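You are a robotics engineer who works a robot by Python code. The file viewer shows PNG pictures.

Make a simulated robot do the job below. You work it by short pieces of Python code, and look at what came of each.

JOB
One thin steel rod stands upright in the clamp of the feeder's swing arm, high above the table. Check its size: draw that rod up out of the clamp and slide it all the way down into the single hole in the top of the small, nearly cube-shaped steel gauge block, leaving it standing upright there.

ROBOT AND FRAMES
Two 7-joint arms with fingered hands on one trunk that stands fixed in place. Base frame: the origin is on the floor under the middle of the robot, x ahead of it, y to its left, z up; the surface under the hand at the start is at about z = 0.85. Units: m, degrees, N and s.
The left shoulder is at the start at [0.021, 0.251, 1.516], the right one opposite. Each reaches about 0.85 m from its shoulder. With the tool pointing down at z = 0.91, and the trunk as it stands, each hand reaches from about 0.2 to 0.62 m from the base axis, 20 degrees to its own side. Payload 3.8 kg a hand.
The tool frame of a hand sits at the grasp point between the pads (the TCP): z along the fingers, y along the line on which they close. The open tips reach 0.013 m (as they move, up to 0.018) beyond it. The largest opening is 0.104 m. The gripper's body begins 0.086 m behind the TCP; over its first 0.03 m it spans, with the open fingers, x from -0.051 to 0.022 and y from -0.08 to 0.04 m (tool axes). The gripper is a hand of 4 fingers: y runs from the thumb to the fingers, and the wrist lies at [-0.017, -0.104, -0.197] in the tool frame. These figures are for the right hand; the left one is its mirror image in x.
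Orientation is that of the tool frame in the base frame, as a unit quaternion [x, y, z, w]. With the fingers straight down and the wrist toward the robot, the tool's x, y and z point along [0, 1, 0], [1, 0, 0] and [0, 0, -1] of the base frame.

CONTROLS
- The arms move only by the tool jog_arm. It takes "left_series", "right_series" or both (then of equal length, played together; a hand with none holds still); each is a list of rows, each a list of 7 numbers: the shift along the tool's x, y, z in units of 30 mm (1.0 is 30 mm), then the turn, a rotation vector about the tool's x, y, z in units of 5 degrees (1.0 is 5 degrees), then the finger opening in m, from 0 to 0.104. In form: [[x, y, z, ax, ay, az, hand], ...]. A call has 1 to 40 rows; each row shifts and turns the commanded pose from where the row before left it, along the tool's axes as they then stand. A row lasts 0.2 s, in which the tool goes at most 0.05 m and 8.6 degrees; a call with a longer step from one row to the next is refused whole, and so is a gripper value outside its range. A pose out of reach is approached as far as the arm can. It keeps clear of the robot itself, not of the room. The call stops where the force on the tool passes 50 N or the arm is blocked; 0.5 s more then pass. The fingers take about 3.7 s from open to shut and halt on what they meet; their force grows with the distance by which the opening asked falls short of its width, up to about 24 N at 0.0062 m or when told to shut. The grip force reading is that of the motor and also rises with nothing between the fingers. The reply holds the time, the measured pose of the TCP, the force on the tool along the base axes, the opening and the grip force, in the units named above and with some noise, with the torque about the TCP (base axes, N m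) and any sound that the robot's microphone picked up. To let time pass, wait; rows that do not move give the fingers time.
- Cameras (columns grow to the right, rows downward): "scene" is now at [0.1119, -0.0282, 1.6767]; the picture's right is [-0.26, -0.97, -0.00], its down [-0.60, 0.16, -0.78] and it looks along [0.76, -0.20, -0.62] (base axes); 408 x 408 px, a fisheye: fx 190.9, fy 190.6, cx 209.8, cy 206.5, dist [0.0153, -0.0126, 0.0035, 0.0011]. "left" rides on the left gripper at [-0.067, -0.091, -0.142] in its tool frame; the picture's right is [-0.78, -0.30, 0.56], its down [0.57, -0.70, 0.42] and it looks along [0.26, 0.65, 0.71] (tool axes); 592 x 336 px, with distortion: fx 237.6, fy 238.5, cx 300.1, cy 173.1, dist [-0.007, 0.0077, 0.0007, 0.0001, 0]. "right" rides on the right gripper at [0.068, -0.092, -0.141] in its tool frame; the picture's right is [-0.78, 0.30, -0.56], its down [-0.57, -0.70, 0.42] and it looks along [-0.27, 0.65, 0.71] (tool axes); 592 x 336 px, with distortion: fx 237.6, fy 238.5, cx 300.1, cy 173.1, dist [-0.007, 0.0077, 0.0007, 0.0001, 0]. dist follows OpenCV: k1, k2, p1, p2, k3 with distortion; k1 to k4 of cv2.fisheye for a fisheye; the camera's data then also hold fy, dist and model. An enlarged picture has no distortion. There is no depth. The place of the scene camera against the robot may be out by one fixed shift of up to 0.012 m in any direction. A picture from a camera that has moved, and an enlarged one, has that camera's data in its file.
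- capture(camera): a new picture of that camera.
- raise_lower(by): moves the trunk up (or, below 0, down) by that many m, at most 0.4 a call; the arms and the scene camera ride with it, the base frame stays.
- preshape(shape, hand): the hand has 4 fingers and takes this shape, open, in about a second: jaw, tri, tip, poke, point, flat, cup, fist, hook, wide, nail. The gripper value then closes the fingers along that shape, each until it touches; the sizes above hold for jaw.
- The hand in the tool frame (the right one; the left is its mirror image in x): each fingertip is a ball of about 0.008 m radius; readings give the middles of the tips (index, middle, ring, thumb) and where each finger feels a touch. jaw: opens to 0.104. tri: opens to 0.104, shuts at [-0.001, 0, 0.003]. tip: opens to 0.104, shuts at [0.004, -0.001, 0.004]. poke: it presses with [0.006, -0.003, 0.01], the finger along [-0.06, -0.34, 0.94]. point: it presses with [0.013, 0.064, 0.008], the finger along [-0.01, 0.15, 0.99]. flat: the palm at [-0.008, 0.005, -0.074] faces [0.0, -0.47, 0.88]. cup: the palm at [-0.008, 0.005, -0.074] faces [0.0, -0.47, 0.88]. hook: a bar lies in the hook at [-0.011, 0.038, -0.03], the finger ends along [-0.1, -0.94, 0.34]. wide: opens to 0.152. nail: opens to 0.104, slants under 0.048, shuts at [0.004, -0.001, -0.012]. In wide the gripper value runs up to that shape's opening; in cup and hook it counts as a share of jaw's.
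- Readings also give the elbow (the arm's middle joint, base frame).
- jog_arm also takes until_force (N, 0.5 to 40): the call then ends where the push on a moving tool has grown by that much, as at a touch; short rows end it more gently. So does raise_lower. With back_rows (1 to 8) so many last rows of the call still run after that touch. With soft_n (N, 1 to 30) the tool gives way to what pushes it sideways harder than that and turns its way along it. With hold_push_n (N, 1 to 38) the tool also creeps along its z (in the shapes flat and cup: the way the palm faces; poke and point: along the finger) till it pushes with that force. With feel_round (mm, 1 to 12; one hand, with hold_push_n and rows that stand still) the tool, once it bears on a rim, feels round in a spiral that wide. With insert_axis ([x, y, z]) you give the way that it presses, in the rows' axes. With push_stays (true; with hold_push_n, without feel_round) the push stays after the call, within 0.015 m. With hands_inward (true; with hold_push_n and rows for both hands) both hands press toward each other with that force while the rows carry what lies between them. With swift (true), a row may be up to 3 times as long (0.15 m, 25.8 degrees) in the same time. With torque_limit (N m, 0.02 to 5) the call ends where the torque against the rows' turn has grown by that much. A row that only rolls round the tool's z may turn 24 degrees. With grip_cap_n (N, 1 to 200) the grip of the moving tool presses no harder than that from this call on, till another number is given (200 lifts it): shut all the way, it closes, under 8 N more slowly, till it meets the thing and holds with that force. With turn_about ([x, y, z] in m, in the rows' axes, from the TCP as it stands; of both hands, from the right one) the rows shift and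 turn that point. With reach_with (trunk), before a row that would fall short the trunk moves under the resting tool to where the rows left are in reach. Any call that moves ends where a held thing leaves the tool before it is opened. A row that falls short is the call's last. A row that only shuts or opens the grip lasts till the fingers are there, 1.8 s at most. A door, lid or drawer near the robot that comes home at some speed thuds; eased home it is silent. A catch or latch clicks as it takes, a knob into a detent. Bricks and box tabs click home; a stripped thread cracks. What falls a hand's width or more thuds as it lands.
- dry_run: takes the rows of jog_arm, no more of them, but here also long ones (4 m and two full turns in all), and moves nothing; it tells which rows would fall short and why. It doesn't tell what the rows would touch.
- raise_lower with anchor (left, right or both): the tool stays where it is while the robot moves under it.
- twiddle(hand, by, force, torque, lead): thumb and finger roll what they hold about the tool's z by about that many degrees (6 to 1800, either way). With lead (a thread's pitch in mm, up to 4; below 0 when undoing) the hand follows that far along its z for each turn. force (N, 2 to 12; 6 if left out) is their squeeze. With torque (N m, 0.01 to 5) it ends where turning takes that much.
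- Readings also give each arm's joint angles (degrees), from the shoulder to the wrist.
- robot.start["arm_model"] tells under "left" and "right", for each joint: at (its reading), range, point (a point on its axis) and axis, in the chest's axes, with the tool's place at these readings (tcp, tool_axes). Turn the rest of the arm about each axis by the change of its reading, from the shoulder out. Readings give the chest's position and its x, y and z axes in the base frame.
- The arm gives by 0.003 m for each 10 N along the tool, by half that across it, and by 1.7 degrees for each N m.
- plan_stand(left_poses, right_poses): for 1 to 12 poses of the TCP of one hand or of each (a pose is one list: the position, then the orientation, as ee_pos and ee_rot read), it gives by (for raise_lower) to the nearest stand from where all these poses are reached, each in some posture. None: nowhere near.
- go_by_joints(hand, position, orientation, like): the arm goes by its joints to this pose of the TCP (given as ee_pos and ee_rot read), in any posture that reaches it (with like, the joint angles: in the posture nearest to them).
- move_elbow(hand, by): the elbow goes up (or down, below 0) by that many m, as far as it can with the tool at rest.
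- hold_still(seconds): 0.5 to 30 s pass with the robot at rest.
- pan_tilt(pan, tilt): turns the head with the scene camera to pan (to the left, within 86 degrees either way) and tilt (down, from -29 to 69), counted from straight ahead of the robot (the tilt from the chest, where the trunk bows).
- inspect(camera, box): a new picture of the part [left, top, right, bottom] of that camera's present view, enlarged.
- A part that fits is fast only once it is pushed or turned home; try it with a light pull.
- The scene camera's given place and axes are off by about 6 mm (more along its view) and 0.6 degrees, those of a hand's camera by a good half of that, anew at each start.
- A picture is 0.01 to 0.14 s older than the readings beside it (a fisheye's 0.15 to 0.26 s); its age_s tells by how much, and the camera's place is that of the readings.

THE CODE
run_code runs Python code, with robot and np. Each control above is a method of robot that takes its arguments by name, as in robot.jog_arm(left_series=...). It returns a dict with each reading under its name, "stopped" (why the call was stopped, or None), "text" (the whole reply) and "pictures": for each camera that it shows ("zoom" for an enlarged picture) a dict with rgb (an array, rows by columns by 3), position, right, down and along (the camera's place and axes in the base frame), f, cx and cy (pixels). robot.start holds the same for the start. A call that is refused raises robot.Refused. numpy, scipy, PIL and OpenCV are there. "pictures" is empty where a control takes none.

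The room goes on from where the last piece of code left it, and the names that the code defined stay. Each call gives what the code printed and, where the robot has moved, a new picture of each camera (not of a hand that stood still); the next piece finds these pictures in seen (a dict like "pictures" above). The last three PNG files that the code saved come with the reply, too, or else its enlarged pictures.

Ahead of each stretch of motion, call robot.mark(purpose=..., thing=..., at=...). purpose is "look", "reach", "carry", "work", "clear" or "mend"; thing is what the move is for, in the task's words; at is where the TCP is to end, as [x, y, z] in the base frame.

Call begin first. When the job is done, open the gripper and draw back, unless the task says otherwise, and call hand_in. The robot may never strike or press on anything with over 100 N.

Request:
begin()

```text
The code runs in /workdir/runs/start0.
time_s: 0.0
left_ee_pos: [0.4878, -0.0461, 1.4594]
left_ee_rot: [0.707, 0.708, 0.0, -0.001]
left_contact_force: [-0.6, 0.3, 0.7]
left_moment: [0.0, -0.02, -0.04]
left_gripper_width: 0.1032
left_grasp_force: 0.0
left_shape: jaw
left_fingertips: [[-0.0125, 0.0592, 0.0027], [0.0107, 0.0606, 0.0032], [0.0346, 0.06, -0.0007], [-0.0002, -0.06, 0.0013]]
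left_joint angles: [93.1, 4.5, -68.1, 91.9, 55.0, -106.6, 75.4]
left_elbow: [0.3417, 0.2494, 1.5451]
right_ee_pos: [0.3664, -0.3777, 1.5172]
right_ee_rot: [0.707, 0.707, -0.001, -0.002]
right_contact_force: [-0.3, -0.3, 0.5]
right_moment: [0.04, -0.03, -0.01]
right_gripper_width: 0.1037
right_grasp_force: 0.1
right_shape: jaw
right_fingertips: [[0.012, 0.0592, 0.0028], [-0.0111, 0.0599, 0.0037], [-0.0356, 0.0591, -0.0003], [-0.0001, -0.06, 0.0012]]
right_joint angles: [65.6, 71.2, -16.1, 124.7, 83.7, -110.4, 40.8]
right_elbow: [0.1342, -0.554, 1.4965]
trunk travel left (down, up): [-0.666, 0.09]
chest position: [0.0049, -0.0018, 1.5154]
chest axes: [[1.0, -0.0002, -0.0043], [0.0002, 1.0, 0.0015], [0.0043, -0.0015, 1.0]]
head pan, tilt: [-14.9, 38.4]
at 0 s; pictures: scene, right, left
```

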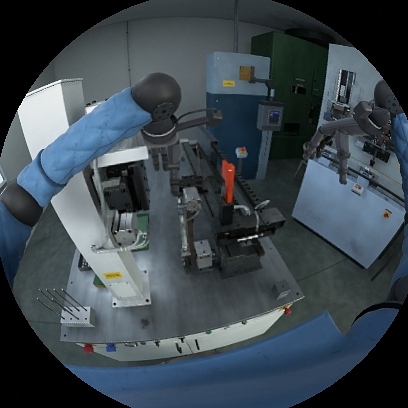

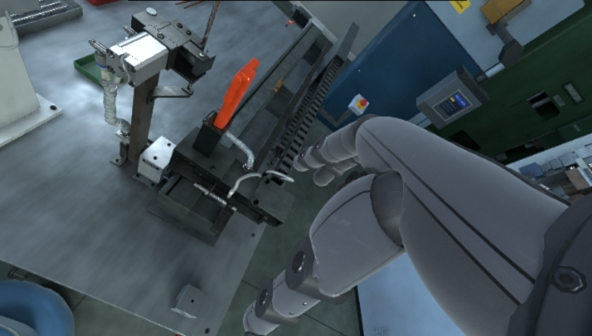

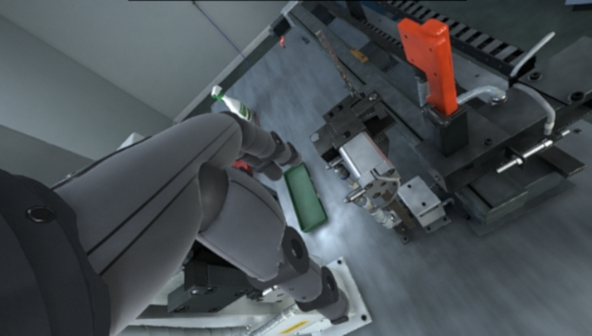

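```python
import numpy as np, cv2
from PIL import Image
print(robot.start.keys())
for k,p in robot.start['pictures'].items():
    print(k,{a:(b if a!='rgb' else b.shape) for a,b in p.items()})
print(robot.start['arm_model'])
def save(p,name,s=1):
    im=Image.fromarray(p['rgb'] if isinstance(p,dict) else p)
    if s!=1: im=im.resize((int(im.width*s),int(im.height*s)),Image.LANCZOS)
    im.save(name)
z1=robot.inspect(camera='scene',box=[160,140,260,280])['pictures']['zoom']
z2=robot.inspect(camera='scene',box=[255,260,315,320])['pictures']['zoom']
z3=robot.inspect(camera='right',box=[120,0,260,110])['pictures']['zoom']
for z in (z1,z2,z3): print({a:(b if a!='rgb' else b.shape) for a,b in z.items()})
save(z1,'a.png');save(z2,'b.png');save(z3,'c.png')
```

```text
dict_keys(['stopped', 'text', 'time_s', 'left_ee_pos', 'left_ee_rot', 'left_contact_force', 'left_moment', 'left_gripper_width', 'left_grasp_force', 'left_shape', 'left_fingertips', 'left_joint angles', 'left_elbow', 'right_ee_pos', 'right_ee_rot', 'right_contact_force', 'right_moment', 'right_gripper_width', 'right_grasp_force', 'right_shape', 'right_fingertips', 'right_joint angles', 'right_elbow', 'trunk travel left (down, up)', 'chest position', 'chest axes', 'head pan, tilt', 'pictures', 'arm_model'])
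scene {'position': array([ 0.1119, -0.0282,  1.6767]), 'right': array([-2.570e-01, -9.664e-01, -8.000e-04]), 'down': array([-0.6026,  0.1609, -0.7817]), 'along': array([ 0.7555, -0.2005, -0.6237]), 'f': 190.9, 'cx': 209.8, 'cy': 206.5, 'fy': 190.6, 'dist': array([ 0.0153, -0.0126,  0.0035,  0.0011]), 'model': 'fisheye', 'age_s': 0.222, 'rgb': (408, 408, 3)}
right {'position': array([ 0.2746, -0.3101,  1.658 ]), 'right': array([ 0.2984, -0.7754,  0.5565]), 'down': array([-0.7021, -0.5733, -0.4223]), 'along': array([ 0.6465, -0.2647, -0.7155]), 'f': 237.6, 'cx': 300.1, 'cy': 173.1, 'fy': 238.5, 'dist': array([-0.007 ,  0.0077,  0.0007,  0.0001,  0.    ]), 'model': 'radial', 'age_s': 0.044, 'rgb': (336, 592, 3)}
left {'position': array([ 0.3986, -0.1125,  1.6016]), 'right': array([-0.2969, -0.7755, -0.5572]), 'down': array([-0.7018,  0.5729, -0.4234]), 'along': array([ 0.6476,  0.2653, -0.7143]), 'f': 237.6, 'cx': 300.1, 'cy': 173.1, 'fy': 238.5, 'dist': array([-0.007 ,  0.0077,  0.0007,  0.0001,  0.    ]), 'model': 'radial', 'age_s': 0.018, 'rgb': (336, 592, 3)}
{'left': {'at': [93.07, 4.5, -68.11, 91.86, 55.01, -106.59, 75.36], 'range': [[-66.0, 170.0], [-23.0, 147.0], [-147.0, 147.0], [2.0, 144.0], [-164.0, 164.0], [-115.0, 115.0], [-172.0, 172.0]], 'point': [[0.0161, 0.1839, 0.0006], [0.0161, 0.2529, 0.0005], [0.1124, 0.2605, 0.0059], [0.3385, 0.2509, 0.0296], [0.3699, 0.1641, 0.0674], [0.3738, -0.0234, 0.1434], [0.4071, -0.0235, 0.0997]], 'axis': [[0.0, -1.0, 0.0015], [-0.0561, 0.0015, 0.9984], [-0.9953, -0.0786, -0.0558], [0.0813, -0.373, -0.9243], [-0.0195, 0.9266, -0.3756], [-0.7697, -0.2537, -0.5858], [-0.6059, 0.0017, 0.7955]], 'slides': [False, False, False, False, False, False, False], 'tcp': [0.4793, -0.0406, -0.0525], 'tool_axes': [[0.0003, 1.0, -0.0019], [1.0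, -0.0002, 0.0052], [0.0052, -0.0019, -1.0]]}, 'right': {'at': [65.62, 71.21, -16.11, 124.74, 83.66, -110.35, 40.79], 'range': [[-66.0, 170.0], [-23.0, 147.0], [-147.0, 147.0], [2.0, 144.0], [-164.0, 164.0], [-115.0, 115.0], [-172.0, 172.0]], 'point': [[0.0161, -0.1794, 0.0011], [0.0161, -0.2484, 0.0012], [0.0445, -0.34, -0.0114], [0.1295, -0.551, -0.0182], [0.181, -0.5141, 0.0587], [0.2526, -0.3898, 0.2015], [0.2859, -0.3899, 0.1578]], 'axis': [[0.0, -1.0, 0.0015], [-0.4105, -0.0013, -0.9119], [0.2936, -0.9469, -0.1308], [-0.7154, -0.3084, 0.6269], [0.3536, 0.614, 0.7057], [0.5199, -0.7562, 0.3974], [0.6061, -0.0014, -0.7954]], 'slides': [False, False, False, False, False, False, False], 'tcp': [0.3581, -0.3734, 0.0055], 'tool_axes': [[-0.0003, 1.0, -0.002], [1.0, 0.0003, 0.0054], [0.0054, -0.002, -1.0]]}}
{'position': array([ 0.1119, -0.0282,  1.6767]), 'right': array([-2.570e-01, -9.664e-01, -8.000e-04]), 'down': array([-0.6026,  0.1609, -0.7817]), 'along': array([ 0.7555, -0.2005, -0.6237]), 'f': 518.6, 'cx': 203.3, 'cy': 192.7, 'age_s': 0.222, 'rgb': (408, 408, 3)}
{'position': array([ 0.1119, -0.0282,  1.6767]), 'right': array([-2.570e-01, -9.664e-01, -8.000e-04]), 'down': array([-0.6026,  0.1609, -0.7817]), 'along': array([ 0.7555, -0.2005, -0.6237]), 'f': 863.6, 'cx': -208.8, 'cy': -253.7, 'age_s': 0.222, 'rgb': (408, 408, 3)}
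{'position': array([ 0.2746, -0.3101,  1.658 ]), 'right': array([ 0.2984, -0.7754,  0.5565]), 'down': array([-0.7021, -0.5733, -0.4223]), 'along': array([ 0.6465, -0.2647, -0.7155]), 'f': 724.6, 'cx': 632.3, 'cy': 526.3, 'age_s': 0.044, 'rgb': (335, 592, 3)}
at 0 s; pictures: a.png, b.png, c.png
```

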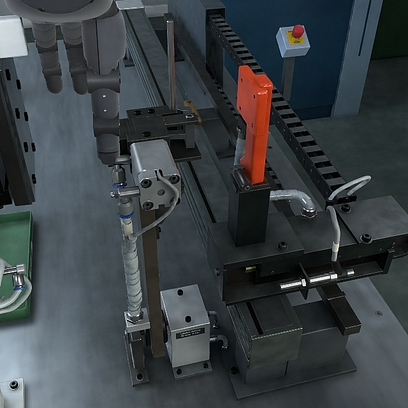

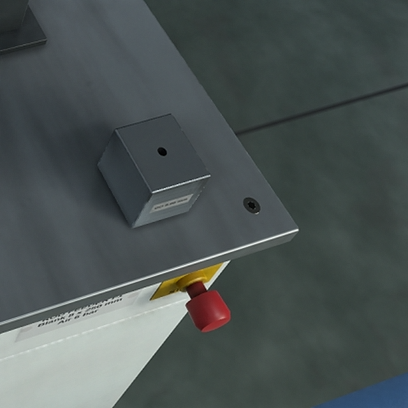

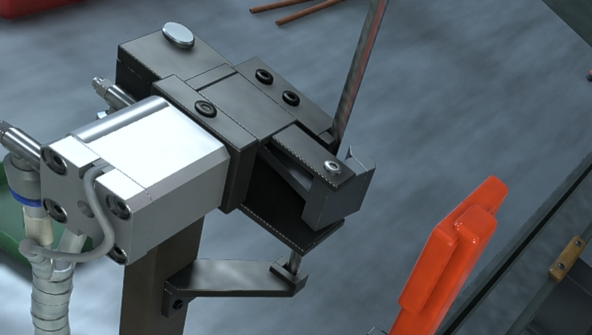

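```python
zs=robot.inspect(camera='scene',box=[180,140,230,200])['pictures']['zoom']
zl=robot.inspect(camera='left',box=[290,10,440,150])['pictures']['zoom']
zr=robot.inspect(camera='right',box=[160,0,250,110])['pictures']['zoom']
for z in (zs,zl,zr): print({a:(b if a!='rgb' else b.shape) for a,b in z.items()})
save(zs,'a.png',2);save(zl,'b.png',2);save(zr,'c.png',2)
```

```text
{'position': array([ 0.1119, -0.0282,  1.6767]), 'right': array([-2.570e-01, -9.664e-01, -8.000e-04]), 'down': array([-0.6026,  0.1609, -0.7817]), 'along': array([ 0.7555, -0.2005, -0.6237]), 'f': 1229.9, 'cx': 236.4, 'cy': 449.8, 'age_s': 0.222, 'rgb': (408, 408, 3)}
{'position': array([ 0.3986, -0.1125,  1.6016]), 'right': array([-0.2969, -0.7755, -0.5572]), 'down': array([-0.7018,  0.5729, -0.4234]), 'along': array([ 0.6476,  0.2653, -0.7143]), 'f': 567.8, 'cx': 140.5, 'cy': 389.4, 'age_s': 0.018, 'rgb': (335, 592, 3)}
{'position': array([ 0.2746, -0.3101,  1.658 ]), 'right': array([ 0.2984, -0.7754,  0.5565]), 'down': array([-0.7021, -0.5733, -0.4223]), 'along': array([ 0.6465, -0.2647, -0.7155]), 'f': 725.1, 'cx': 586.7, 'cy': 526.8, 'age_s': 0.044, 'rgb': (335, 592, 3)}
at 0 s; pictures: a.png, b.png, c.png
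```

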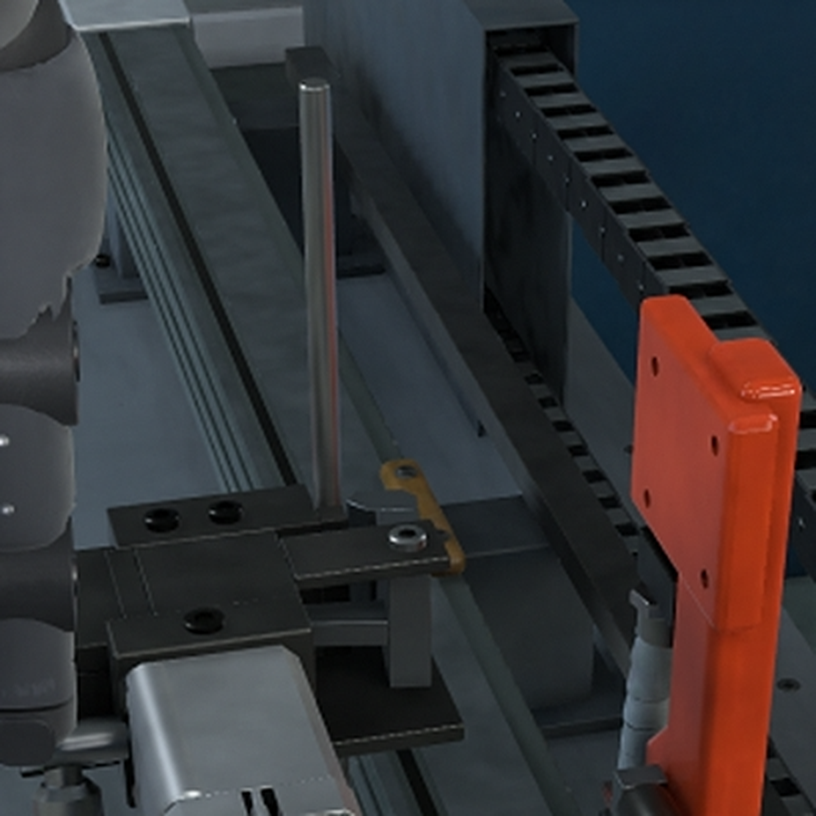

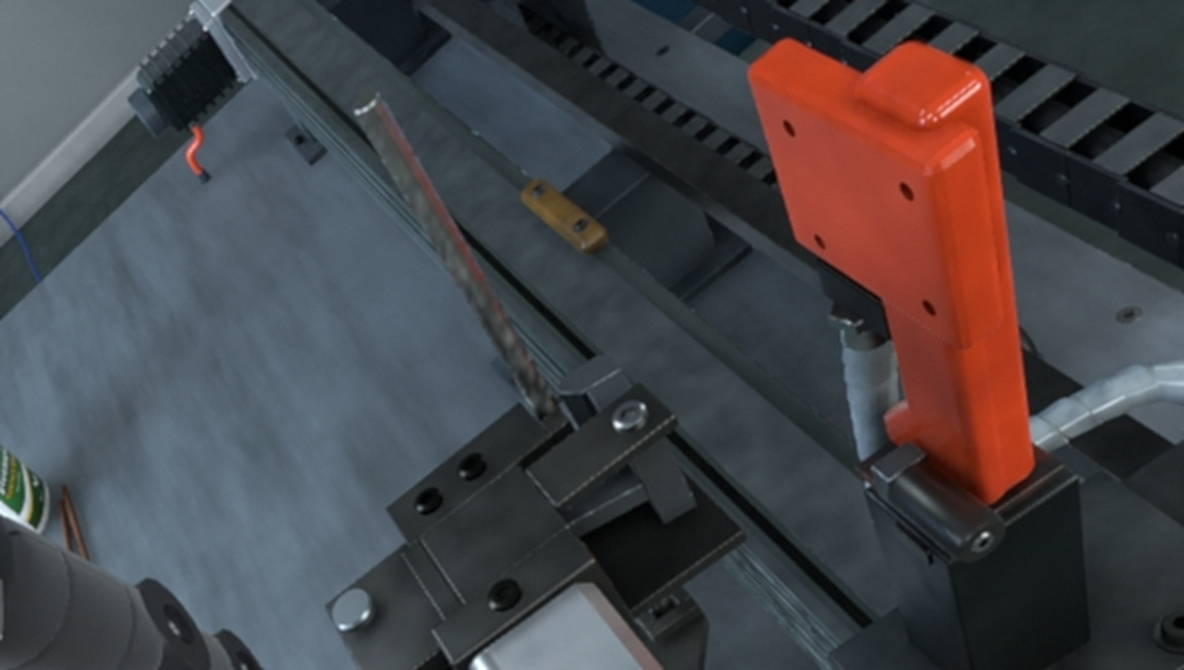

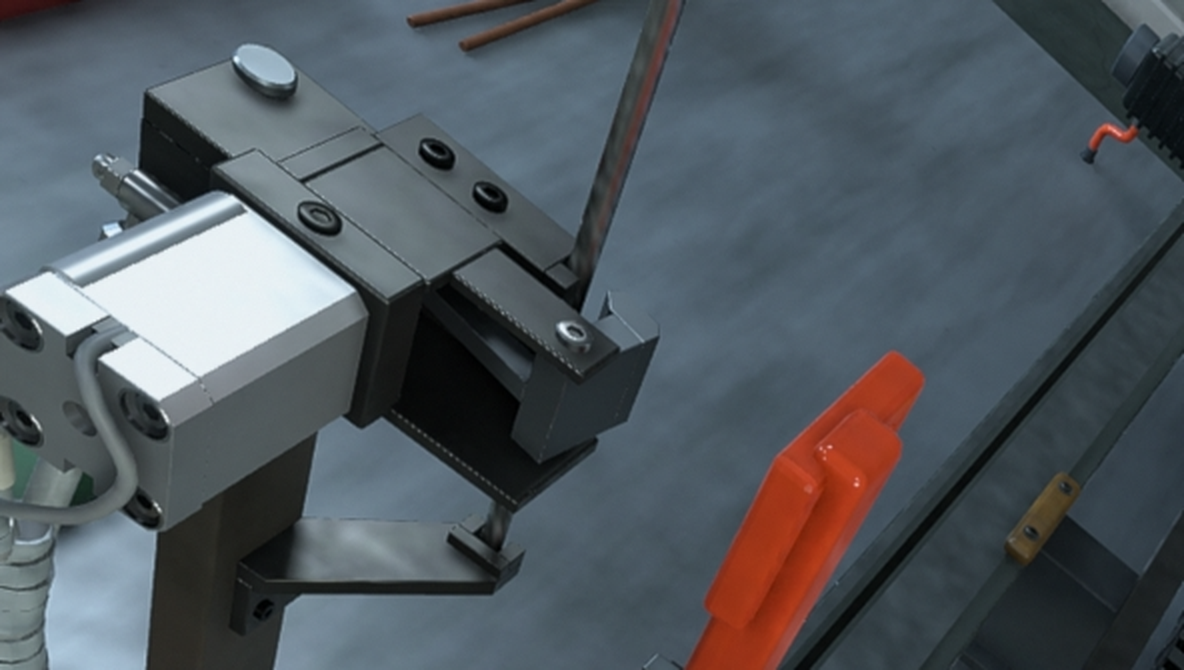

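```python
def ray(p,u,v,s=1):
    # pixel in a picture saved with scale s
    u=(u+0.5)/s-0.5; v=(v+0.5)/s-0.5
    m=p.get('model')
    K=np.array([[p['f'],0,p['cx']],[0,p.get('fy',p['f']),p['cy']],[0,0,1.]])
    if m=='fisheye':
        x,y=cv2.fisheye.undistortPoints(np.array([[[u,v]]],float),K,np.array(p['dist']))[0,0]
    elif m=='radial':
        x,y=cv2.undistortPoints(np.array([[[u,v]]],float),K,np.array(p['dist']))[0,0]
    else:
        x,y=(u-p['cx'])/p['f'],(v-p['cy'])/p['f']
    d=np.array(p['right'])*x+np.array(p['down'])*y+np.array(p['along'])
    return np.array(p['position']),d/np.linalg.norm(d)
def tri(*rs):
    A=np.zeros((3,3));b=np.zeros(3)
    for o,d in rs:
        M=np.eye(3)-np.outer(d,d);A+=M;b+=M@o
    X=np.linalg.solve(A,b)
    return X,[round(float(np.linalg.norm(np.cross(X-o,d))),4) for o,d in rs]
def atz(r,z):
    o,d=r;return o+d*(z-o[2])/d[2]
def proj(p,X,s=1):
    X=np.atleast_2d(X)-np.array(p['position'])
    c=np.stack([X@p['right'],X@p['down'],X@p['along']],1)
    K=np.array([[p['f'],0,p['cx']],[0,p.get('fy',p['f']),p['cy']],[0,0,1.]])
    m=p.get('model')
    if m=='fisheye':
        uv=cv2.fisheye.projectPoints(c[None],np.zeros(3),np.zeros(3),K,np.array(p['dist']))[0][0]
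    elif m=='radial':
        uv=cv2.projectPoints(c,np.zeros(3),np.zeros(3),K,np.array(p['dist']))[0][:,0]
    else:
        uv=c[:,:2]/c[:,2:]*p['f']+[p['cx'],p['cy']]
    return (uv+0.5)*s-0.5
np.set_printoptions(precision=4,suppress=True)
print('top',tri(ray(zs,314,86,2),ray(zl,367,103,2)))
print('entry',tri(ray(zs,327,506,2),ray(zl,546,410,2),ray(zr,582,270,2)))
print('silver screw',tri(ray(zs,407,537,2),ray(zl,630,415,2),ray(zr,572,333,2)))
print('screw',tri(ray(zs,225,511,2),ray(zl,471,465,2),ray(zr,489,195,2)))
print('screw',tri(ray(zs,162,518,2),ray(zl,428,500,2),ray(zr,436,152,2)))
print('screw',tri(ray(zs,203,619,2),ray(zl,504,595,2),ray(zr,320,217,2)))
print('orange top far',tri(ray(zs,662,298,2),ray(zl,772,55,2),ray(zr,905,362,2)))
print('orange top near',tri(ray(zs,770,390,2),ray(zl,950,100,2),ray(zr,843,465,2)))
zb=robot.inspect(camera='right',box=[160,275,220,330])['pictures']['zoom']
zsb=robot.inspect(camera='scene',box=[266,274,300,308])['pictures']['zoom']
zlab=robot.inspect(camera='scene',box=[215,305,285,345])['pictures']['zoom']
save(zb,'a.png',2);save(zsb,'b.png',2);save(zlab,'c.png',2)
```

```text
top (array([ 0.7363, -0.1535,  1.4403]), [0.0029, 0.0029])
entry (array([ 0.691 , -0.1455,  1.3397]), [0.0056, 0.0061, 0.0083])
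silver screw (array([ 0.6595, -0.161 ,  1.3448]), [0.0064, 0.0065, 0.0092])
screw (array([ 0.685 , -0.1165,  1.3453]), [0.0057, 0.0067, 0.0091])
screw (array([ 0.6843, -0.0994,  1.3459]), [0.0057, 0.0064, 0.0091])
screw (array([ 0.6309, -0.1014,  1.3457]), [0.0065, 0.0062, 0.0094])
orange top far (array([ 0.6919, -0.2408,  1.389 ]), [0.0065, 0.0059, 0.0076])
orange top near (array([ 0.6324, -0.2494,  1.3898]), [0.0065, 0.0056, 0.0078])
at 0 s; pictures: a.png, b.png, c.png
```

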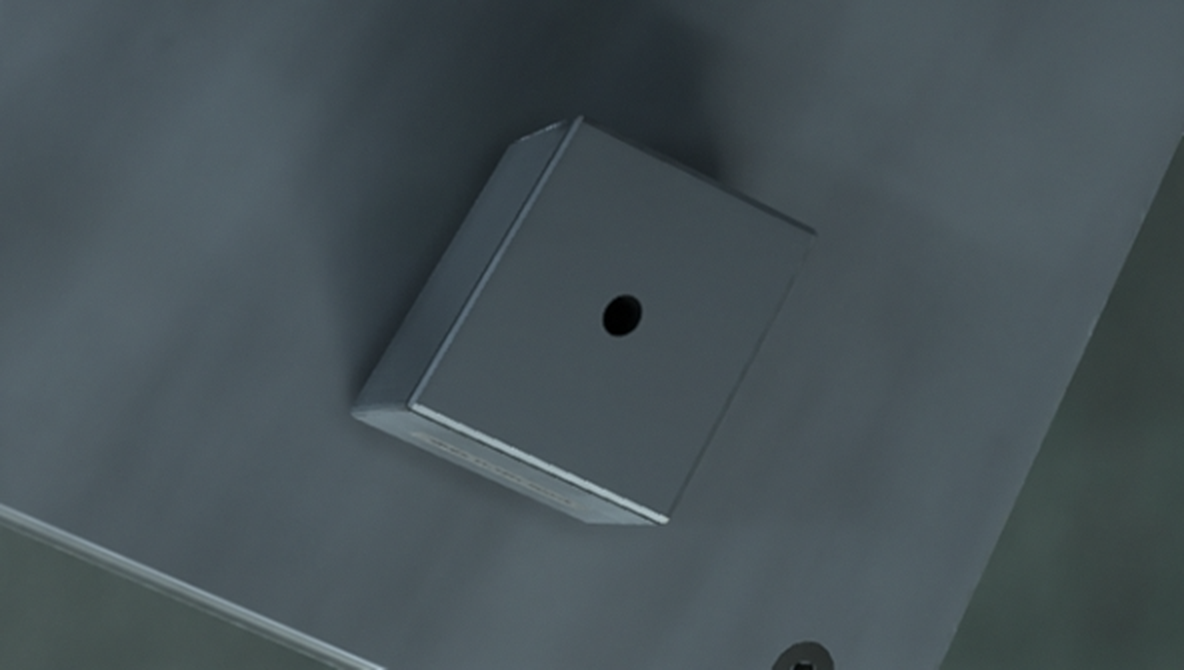

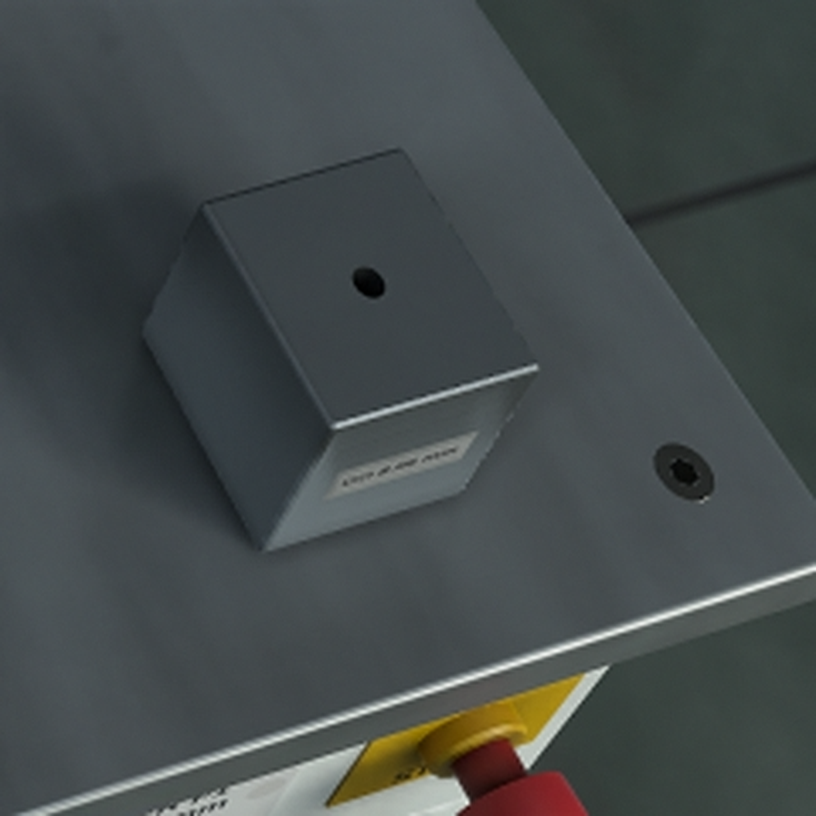

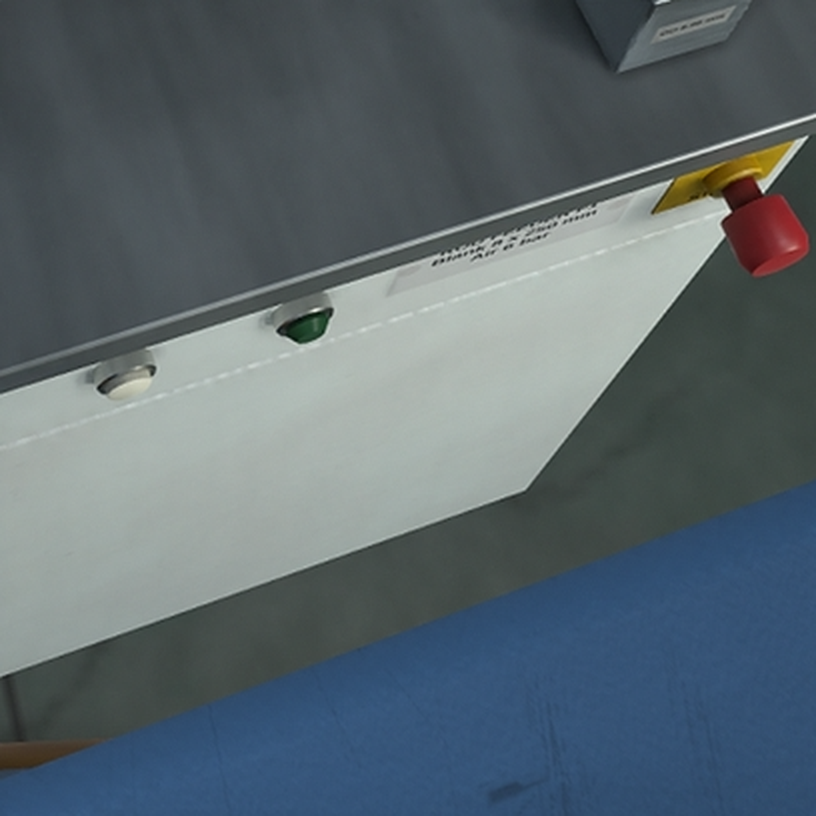

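```python
print('hole',tri(ray(zb,622,315,2),ray(zsb,368,282,2)))
for a,b in [((580,117),(204,204)),((818,233),(402,148)),((667,521),(538,367)),((411,405),(333,428)),((352,413),(262,551)),((511,144),(142,333)),((803,672),(684,471))]:
    print(tri(ray(zb,*a,2),ray(zsb,*b,2)))
print('LR')
for s,l,r in [((407,537),(630,415),(572,333)),((225,511),(471,465),(489,195)),((327,506),(546,410),(582,270))]:
    print(tri(ray(zl,*l,2),ray(zr,*r,2)),tri(ray(zs,*s,2),ray(zr,*r,2)),tri(ray(zs,*s,2),ray(zl,*l,2)))
w1=robot.inspect(camera='scene',box=[130,130,310,330])['pictures']['zoom']
save(w1,'a.png',2.5)
save(robot.start['pictures']['right'],'b.png',2);save(robot.start['pictures']['left'],'c.png',2)
```

```text
hole (array([ 0.3662, -0.4323,  0.9504]), [0.0143, 0.0143])
(array([ 0.3941, -0.4047,  0.9489]), [0.014, 0.014])
(array([ 0.3945, -0.4609,  0.9487]), [0.0141, 0.0141])
(array([ 0.3386, -0.4606,  0.9492]), [0.0145, 0.0145])
(array([ 0.3381, -0.4047,  0.9504]), [0.0144, 0.0144])
(array([ 0.3377, -0.4041,  0.8856]), [0.0147, 0.0147])
(array([ 0.3936, -0.4038,  0.8837]), [0.0143, 0.0143])
(array([ 0.3288, -0.5183,  0.8834]), [0.0141, 0.0141])
LR
(array([ 0.6548, -0.1637,  1.3461]), [0.0072, 0.0072]) (array([ 0.6587, -0.1586,  1.3423]), [0.0071, 0.0071]) (array([ 0.6711, -0.1627,  1.3418]), [0.0043, 0.0043])
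(array([ 0.6788, -0.1198,  1.3479]), [0.0073, 0.0073]) (array([ 0.683 , -0.1143,  1.3435]), [0.0068, 0.0068]) (array([ 0.7055, -0.1183,  1.3364]), [0.0034, 0.0034])
(array([ 0.6852, -0.1483,  1.3419]), [0.0066, 0.0066]) (array([ 0.6903, -0.1433,  1.3373]), [0.0063, 0.0063]) (array([ 0.7071, -0.1478,  1.3332]), [0.0037, 0.0037])
at 0 s; pictures: a.png, b.png, c.png
```

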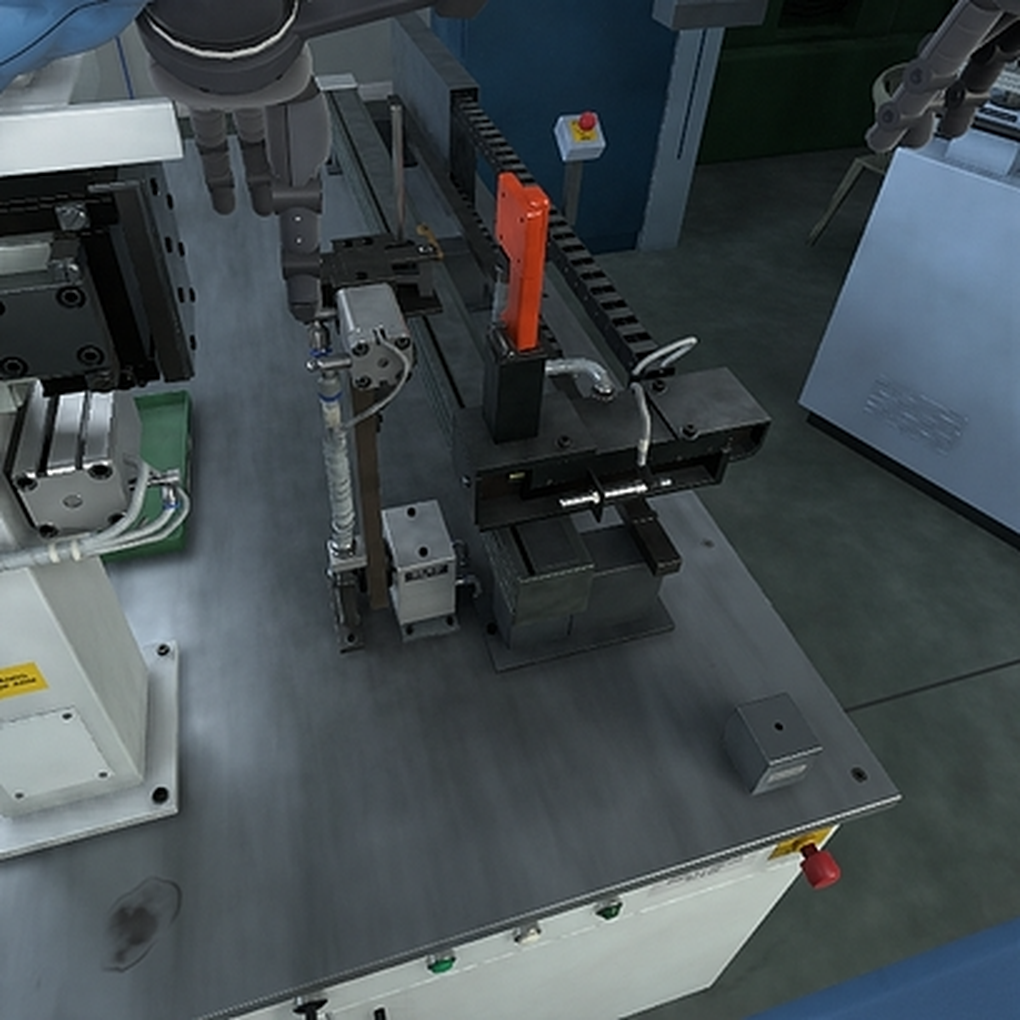

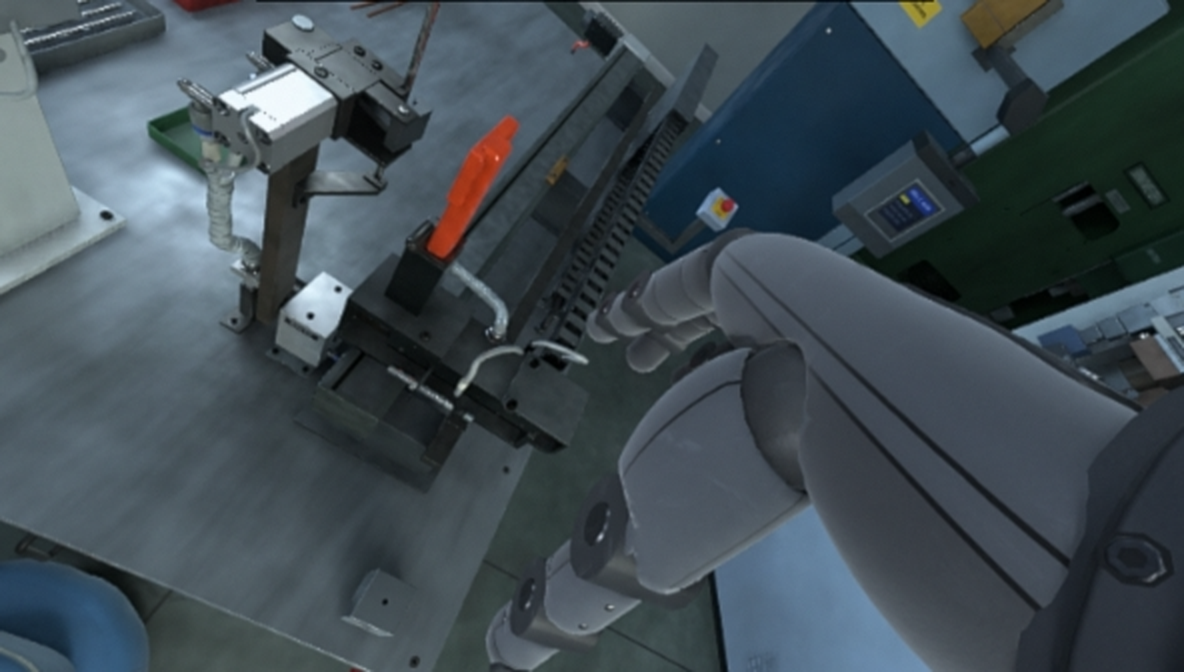

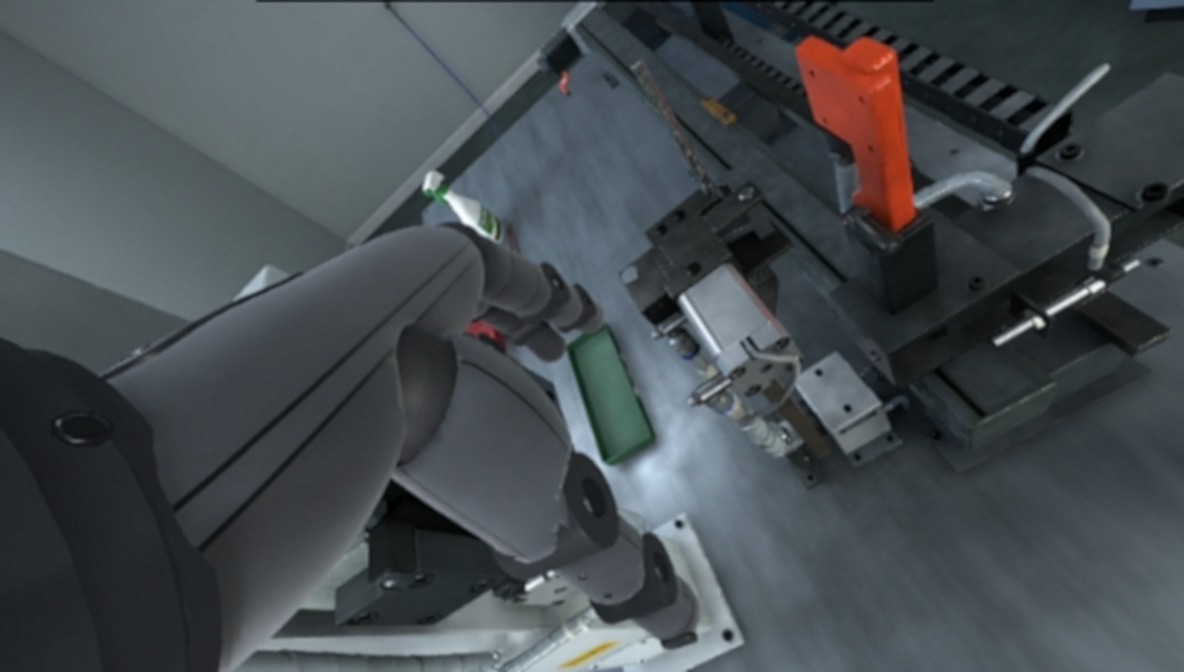

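```python
Z={}
def zoom(name,cam,box,s=2,fn=None):
    p=robot.inspect(camera=cam,box=box)['pictures']['zoom'];p['cam']=cam
    Z[name]=p; save(p,fn or name+'.png',s); return p
zoom('s1','scene',[180,232,226,278]);zoom('r1','right',[105,125,195,195]);zoom('l1','left',[385,165,485,250]);
```

```text
at 0 s; pictures: s1.png, r1.png, l1.png
```

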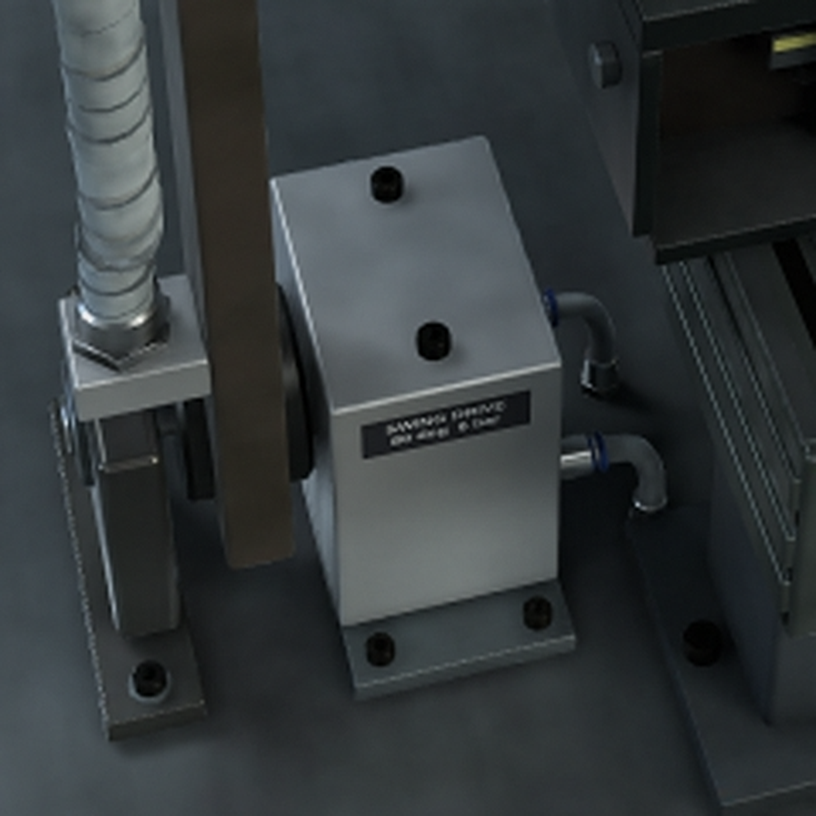

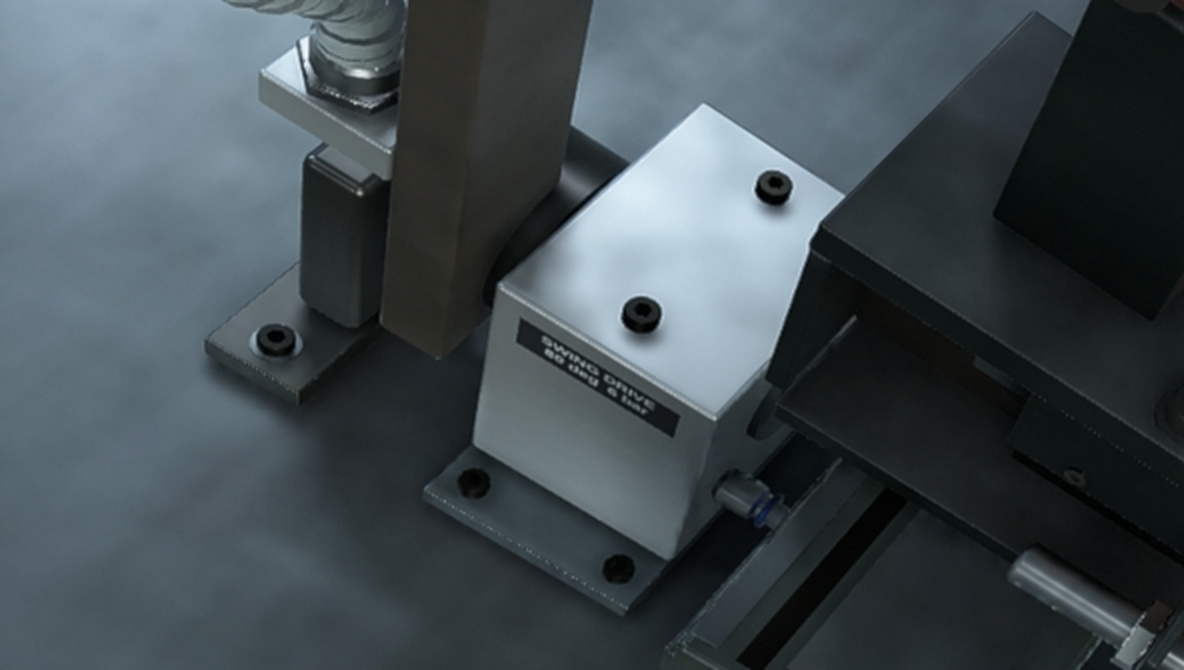

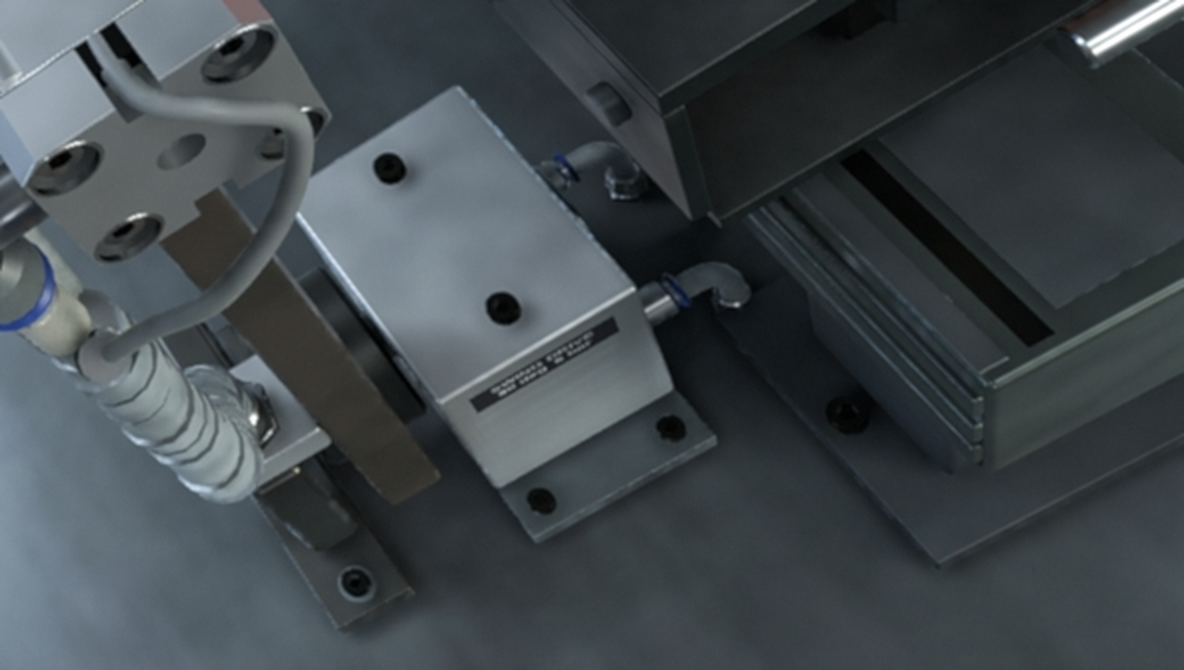

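```python
zoom('s2','scene',[112,262,162,312]);zoom('r2','right',[0,60,100,140]);zoom('l2','left',[290,245,390,335]);
```

```text
at 0 s; pictures: s2.png, r2.png, l2.png
```

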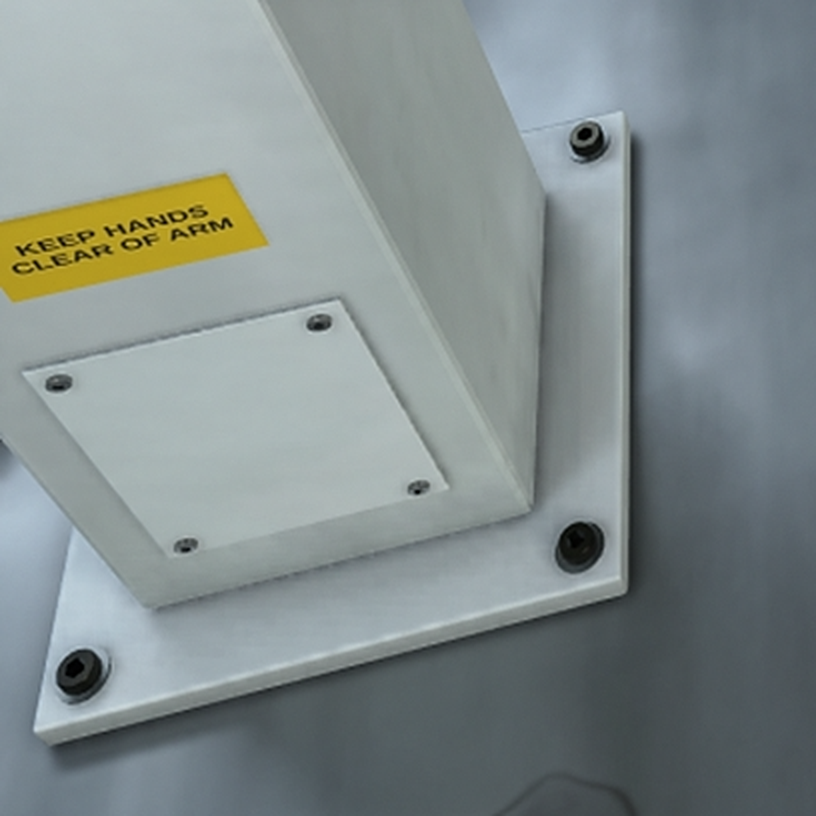

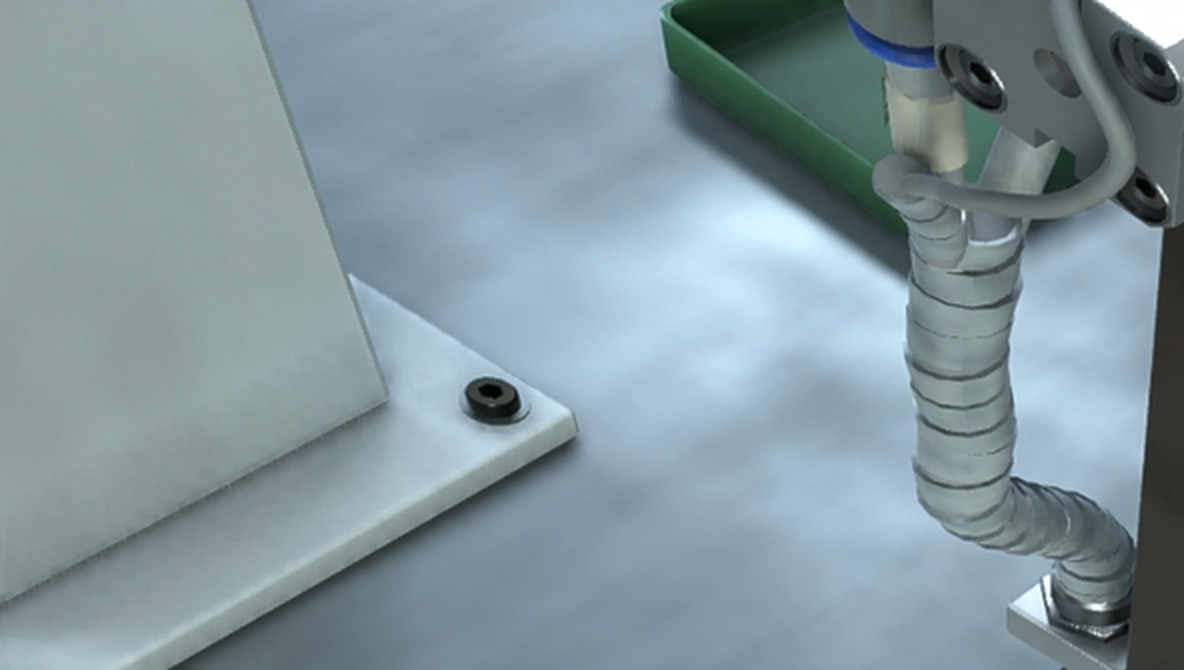

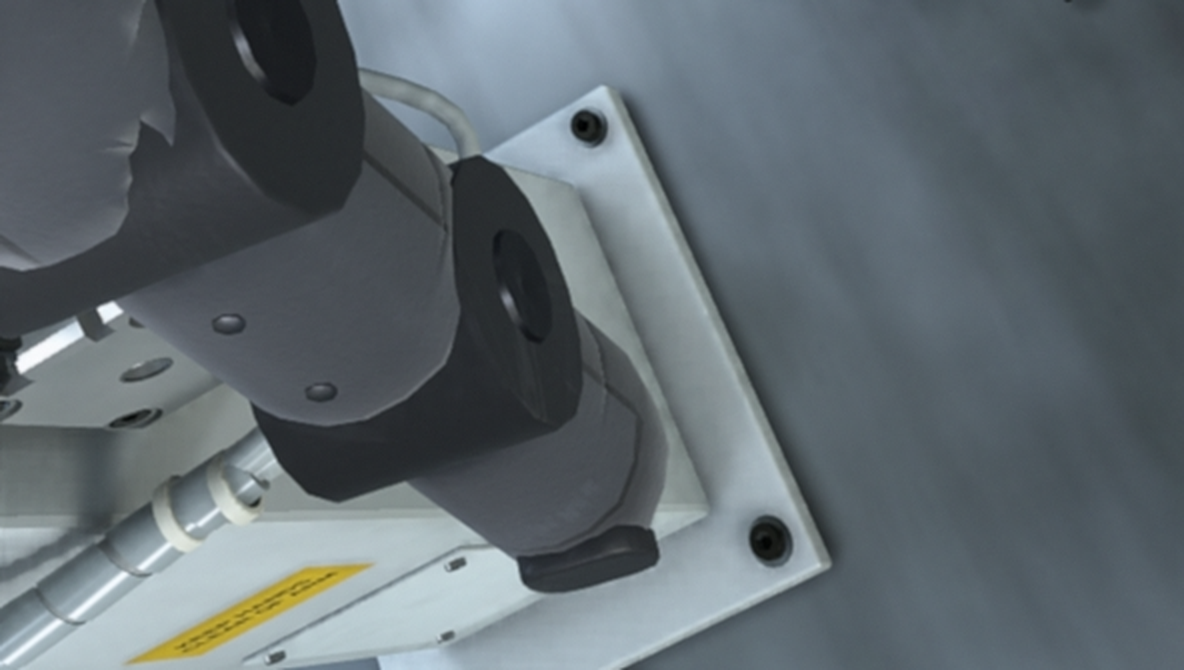

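```python
zoom('s3','scene',[222,192,288,250]);zoom('r3','right',[185,140,300,245]);zoom('l3','left',[470,30,592,180]);
```

```text
at 0 s; pictures: s3.png, r3.png, l3.png
```

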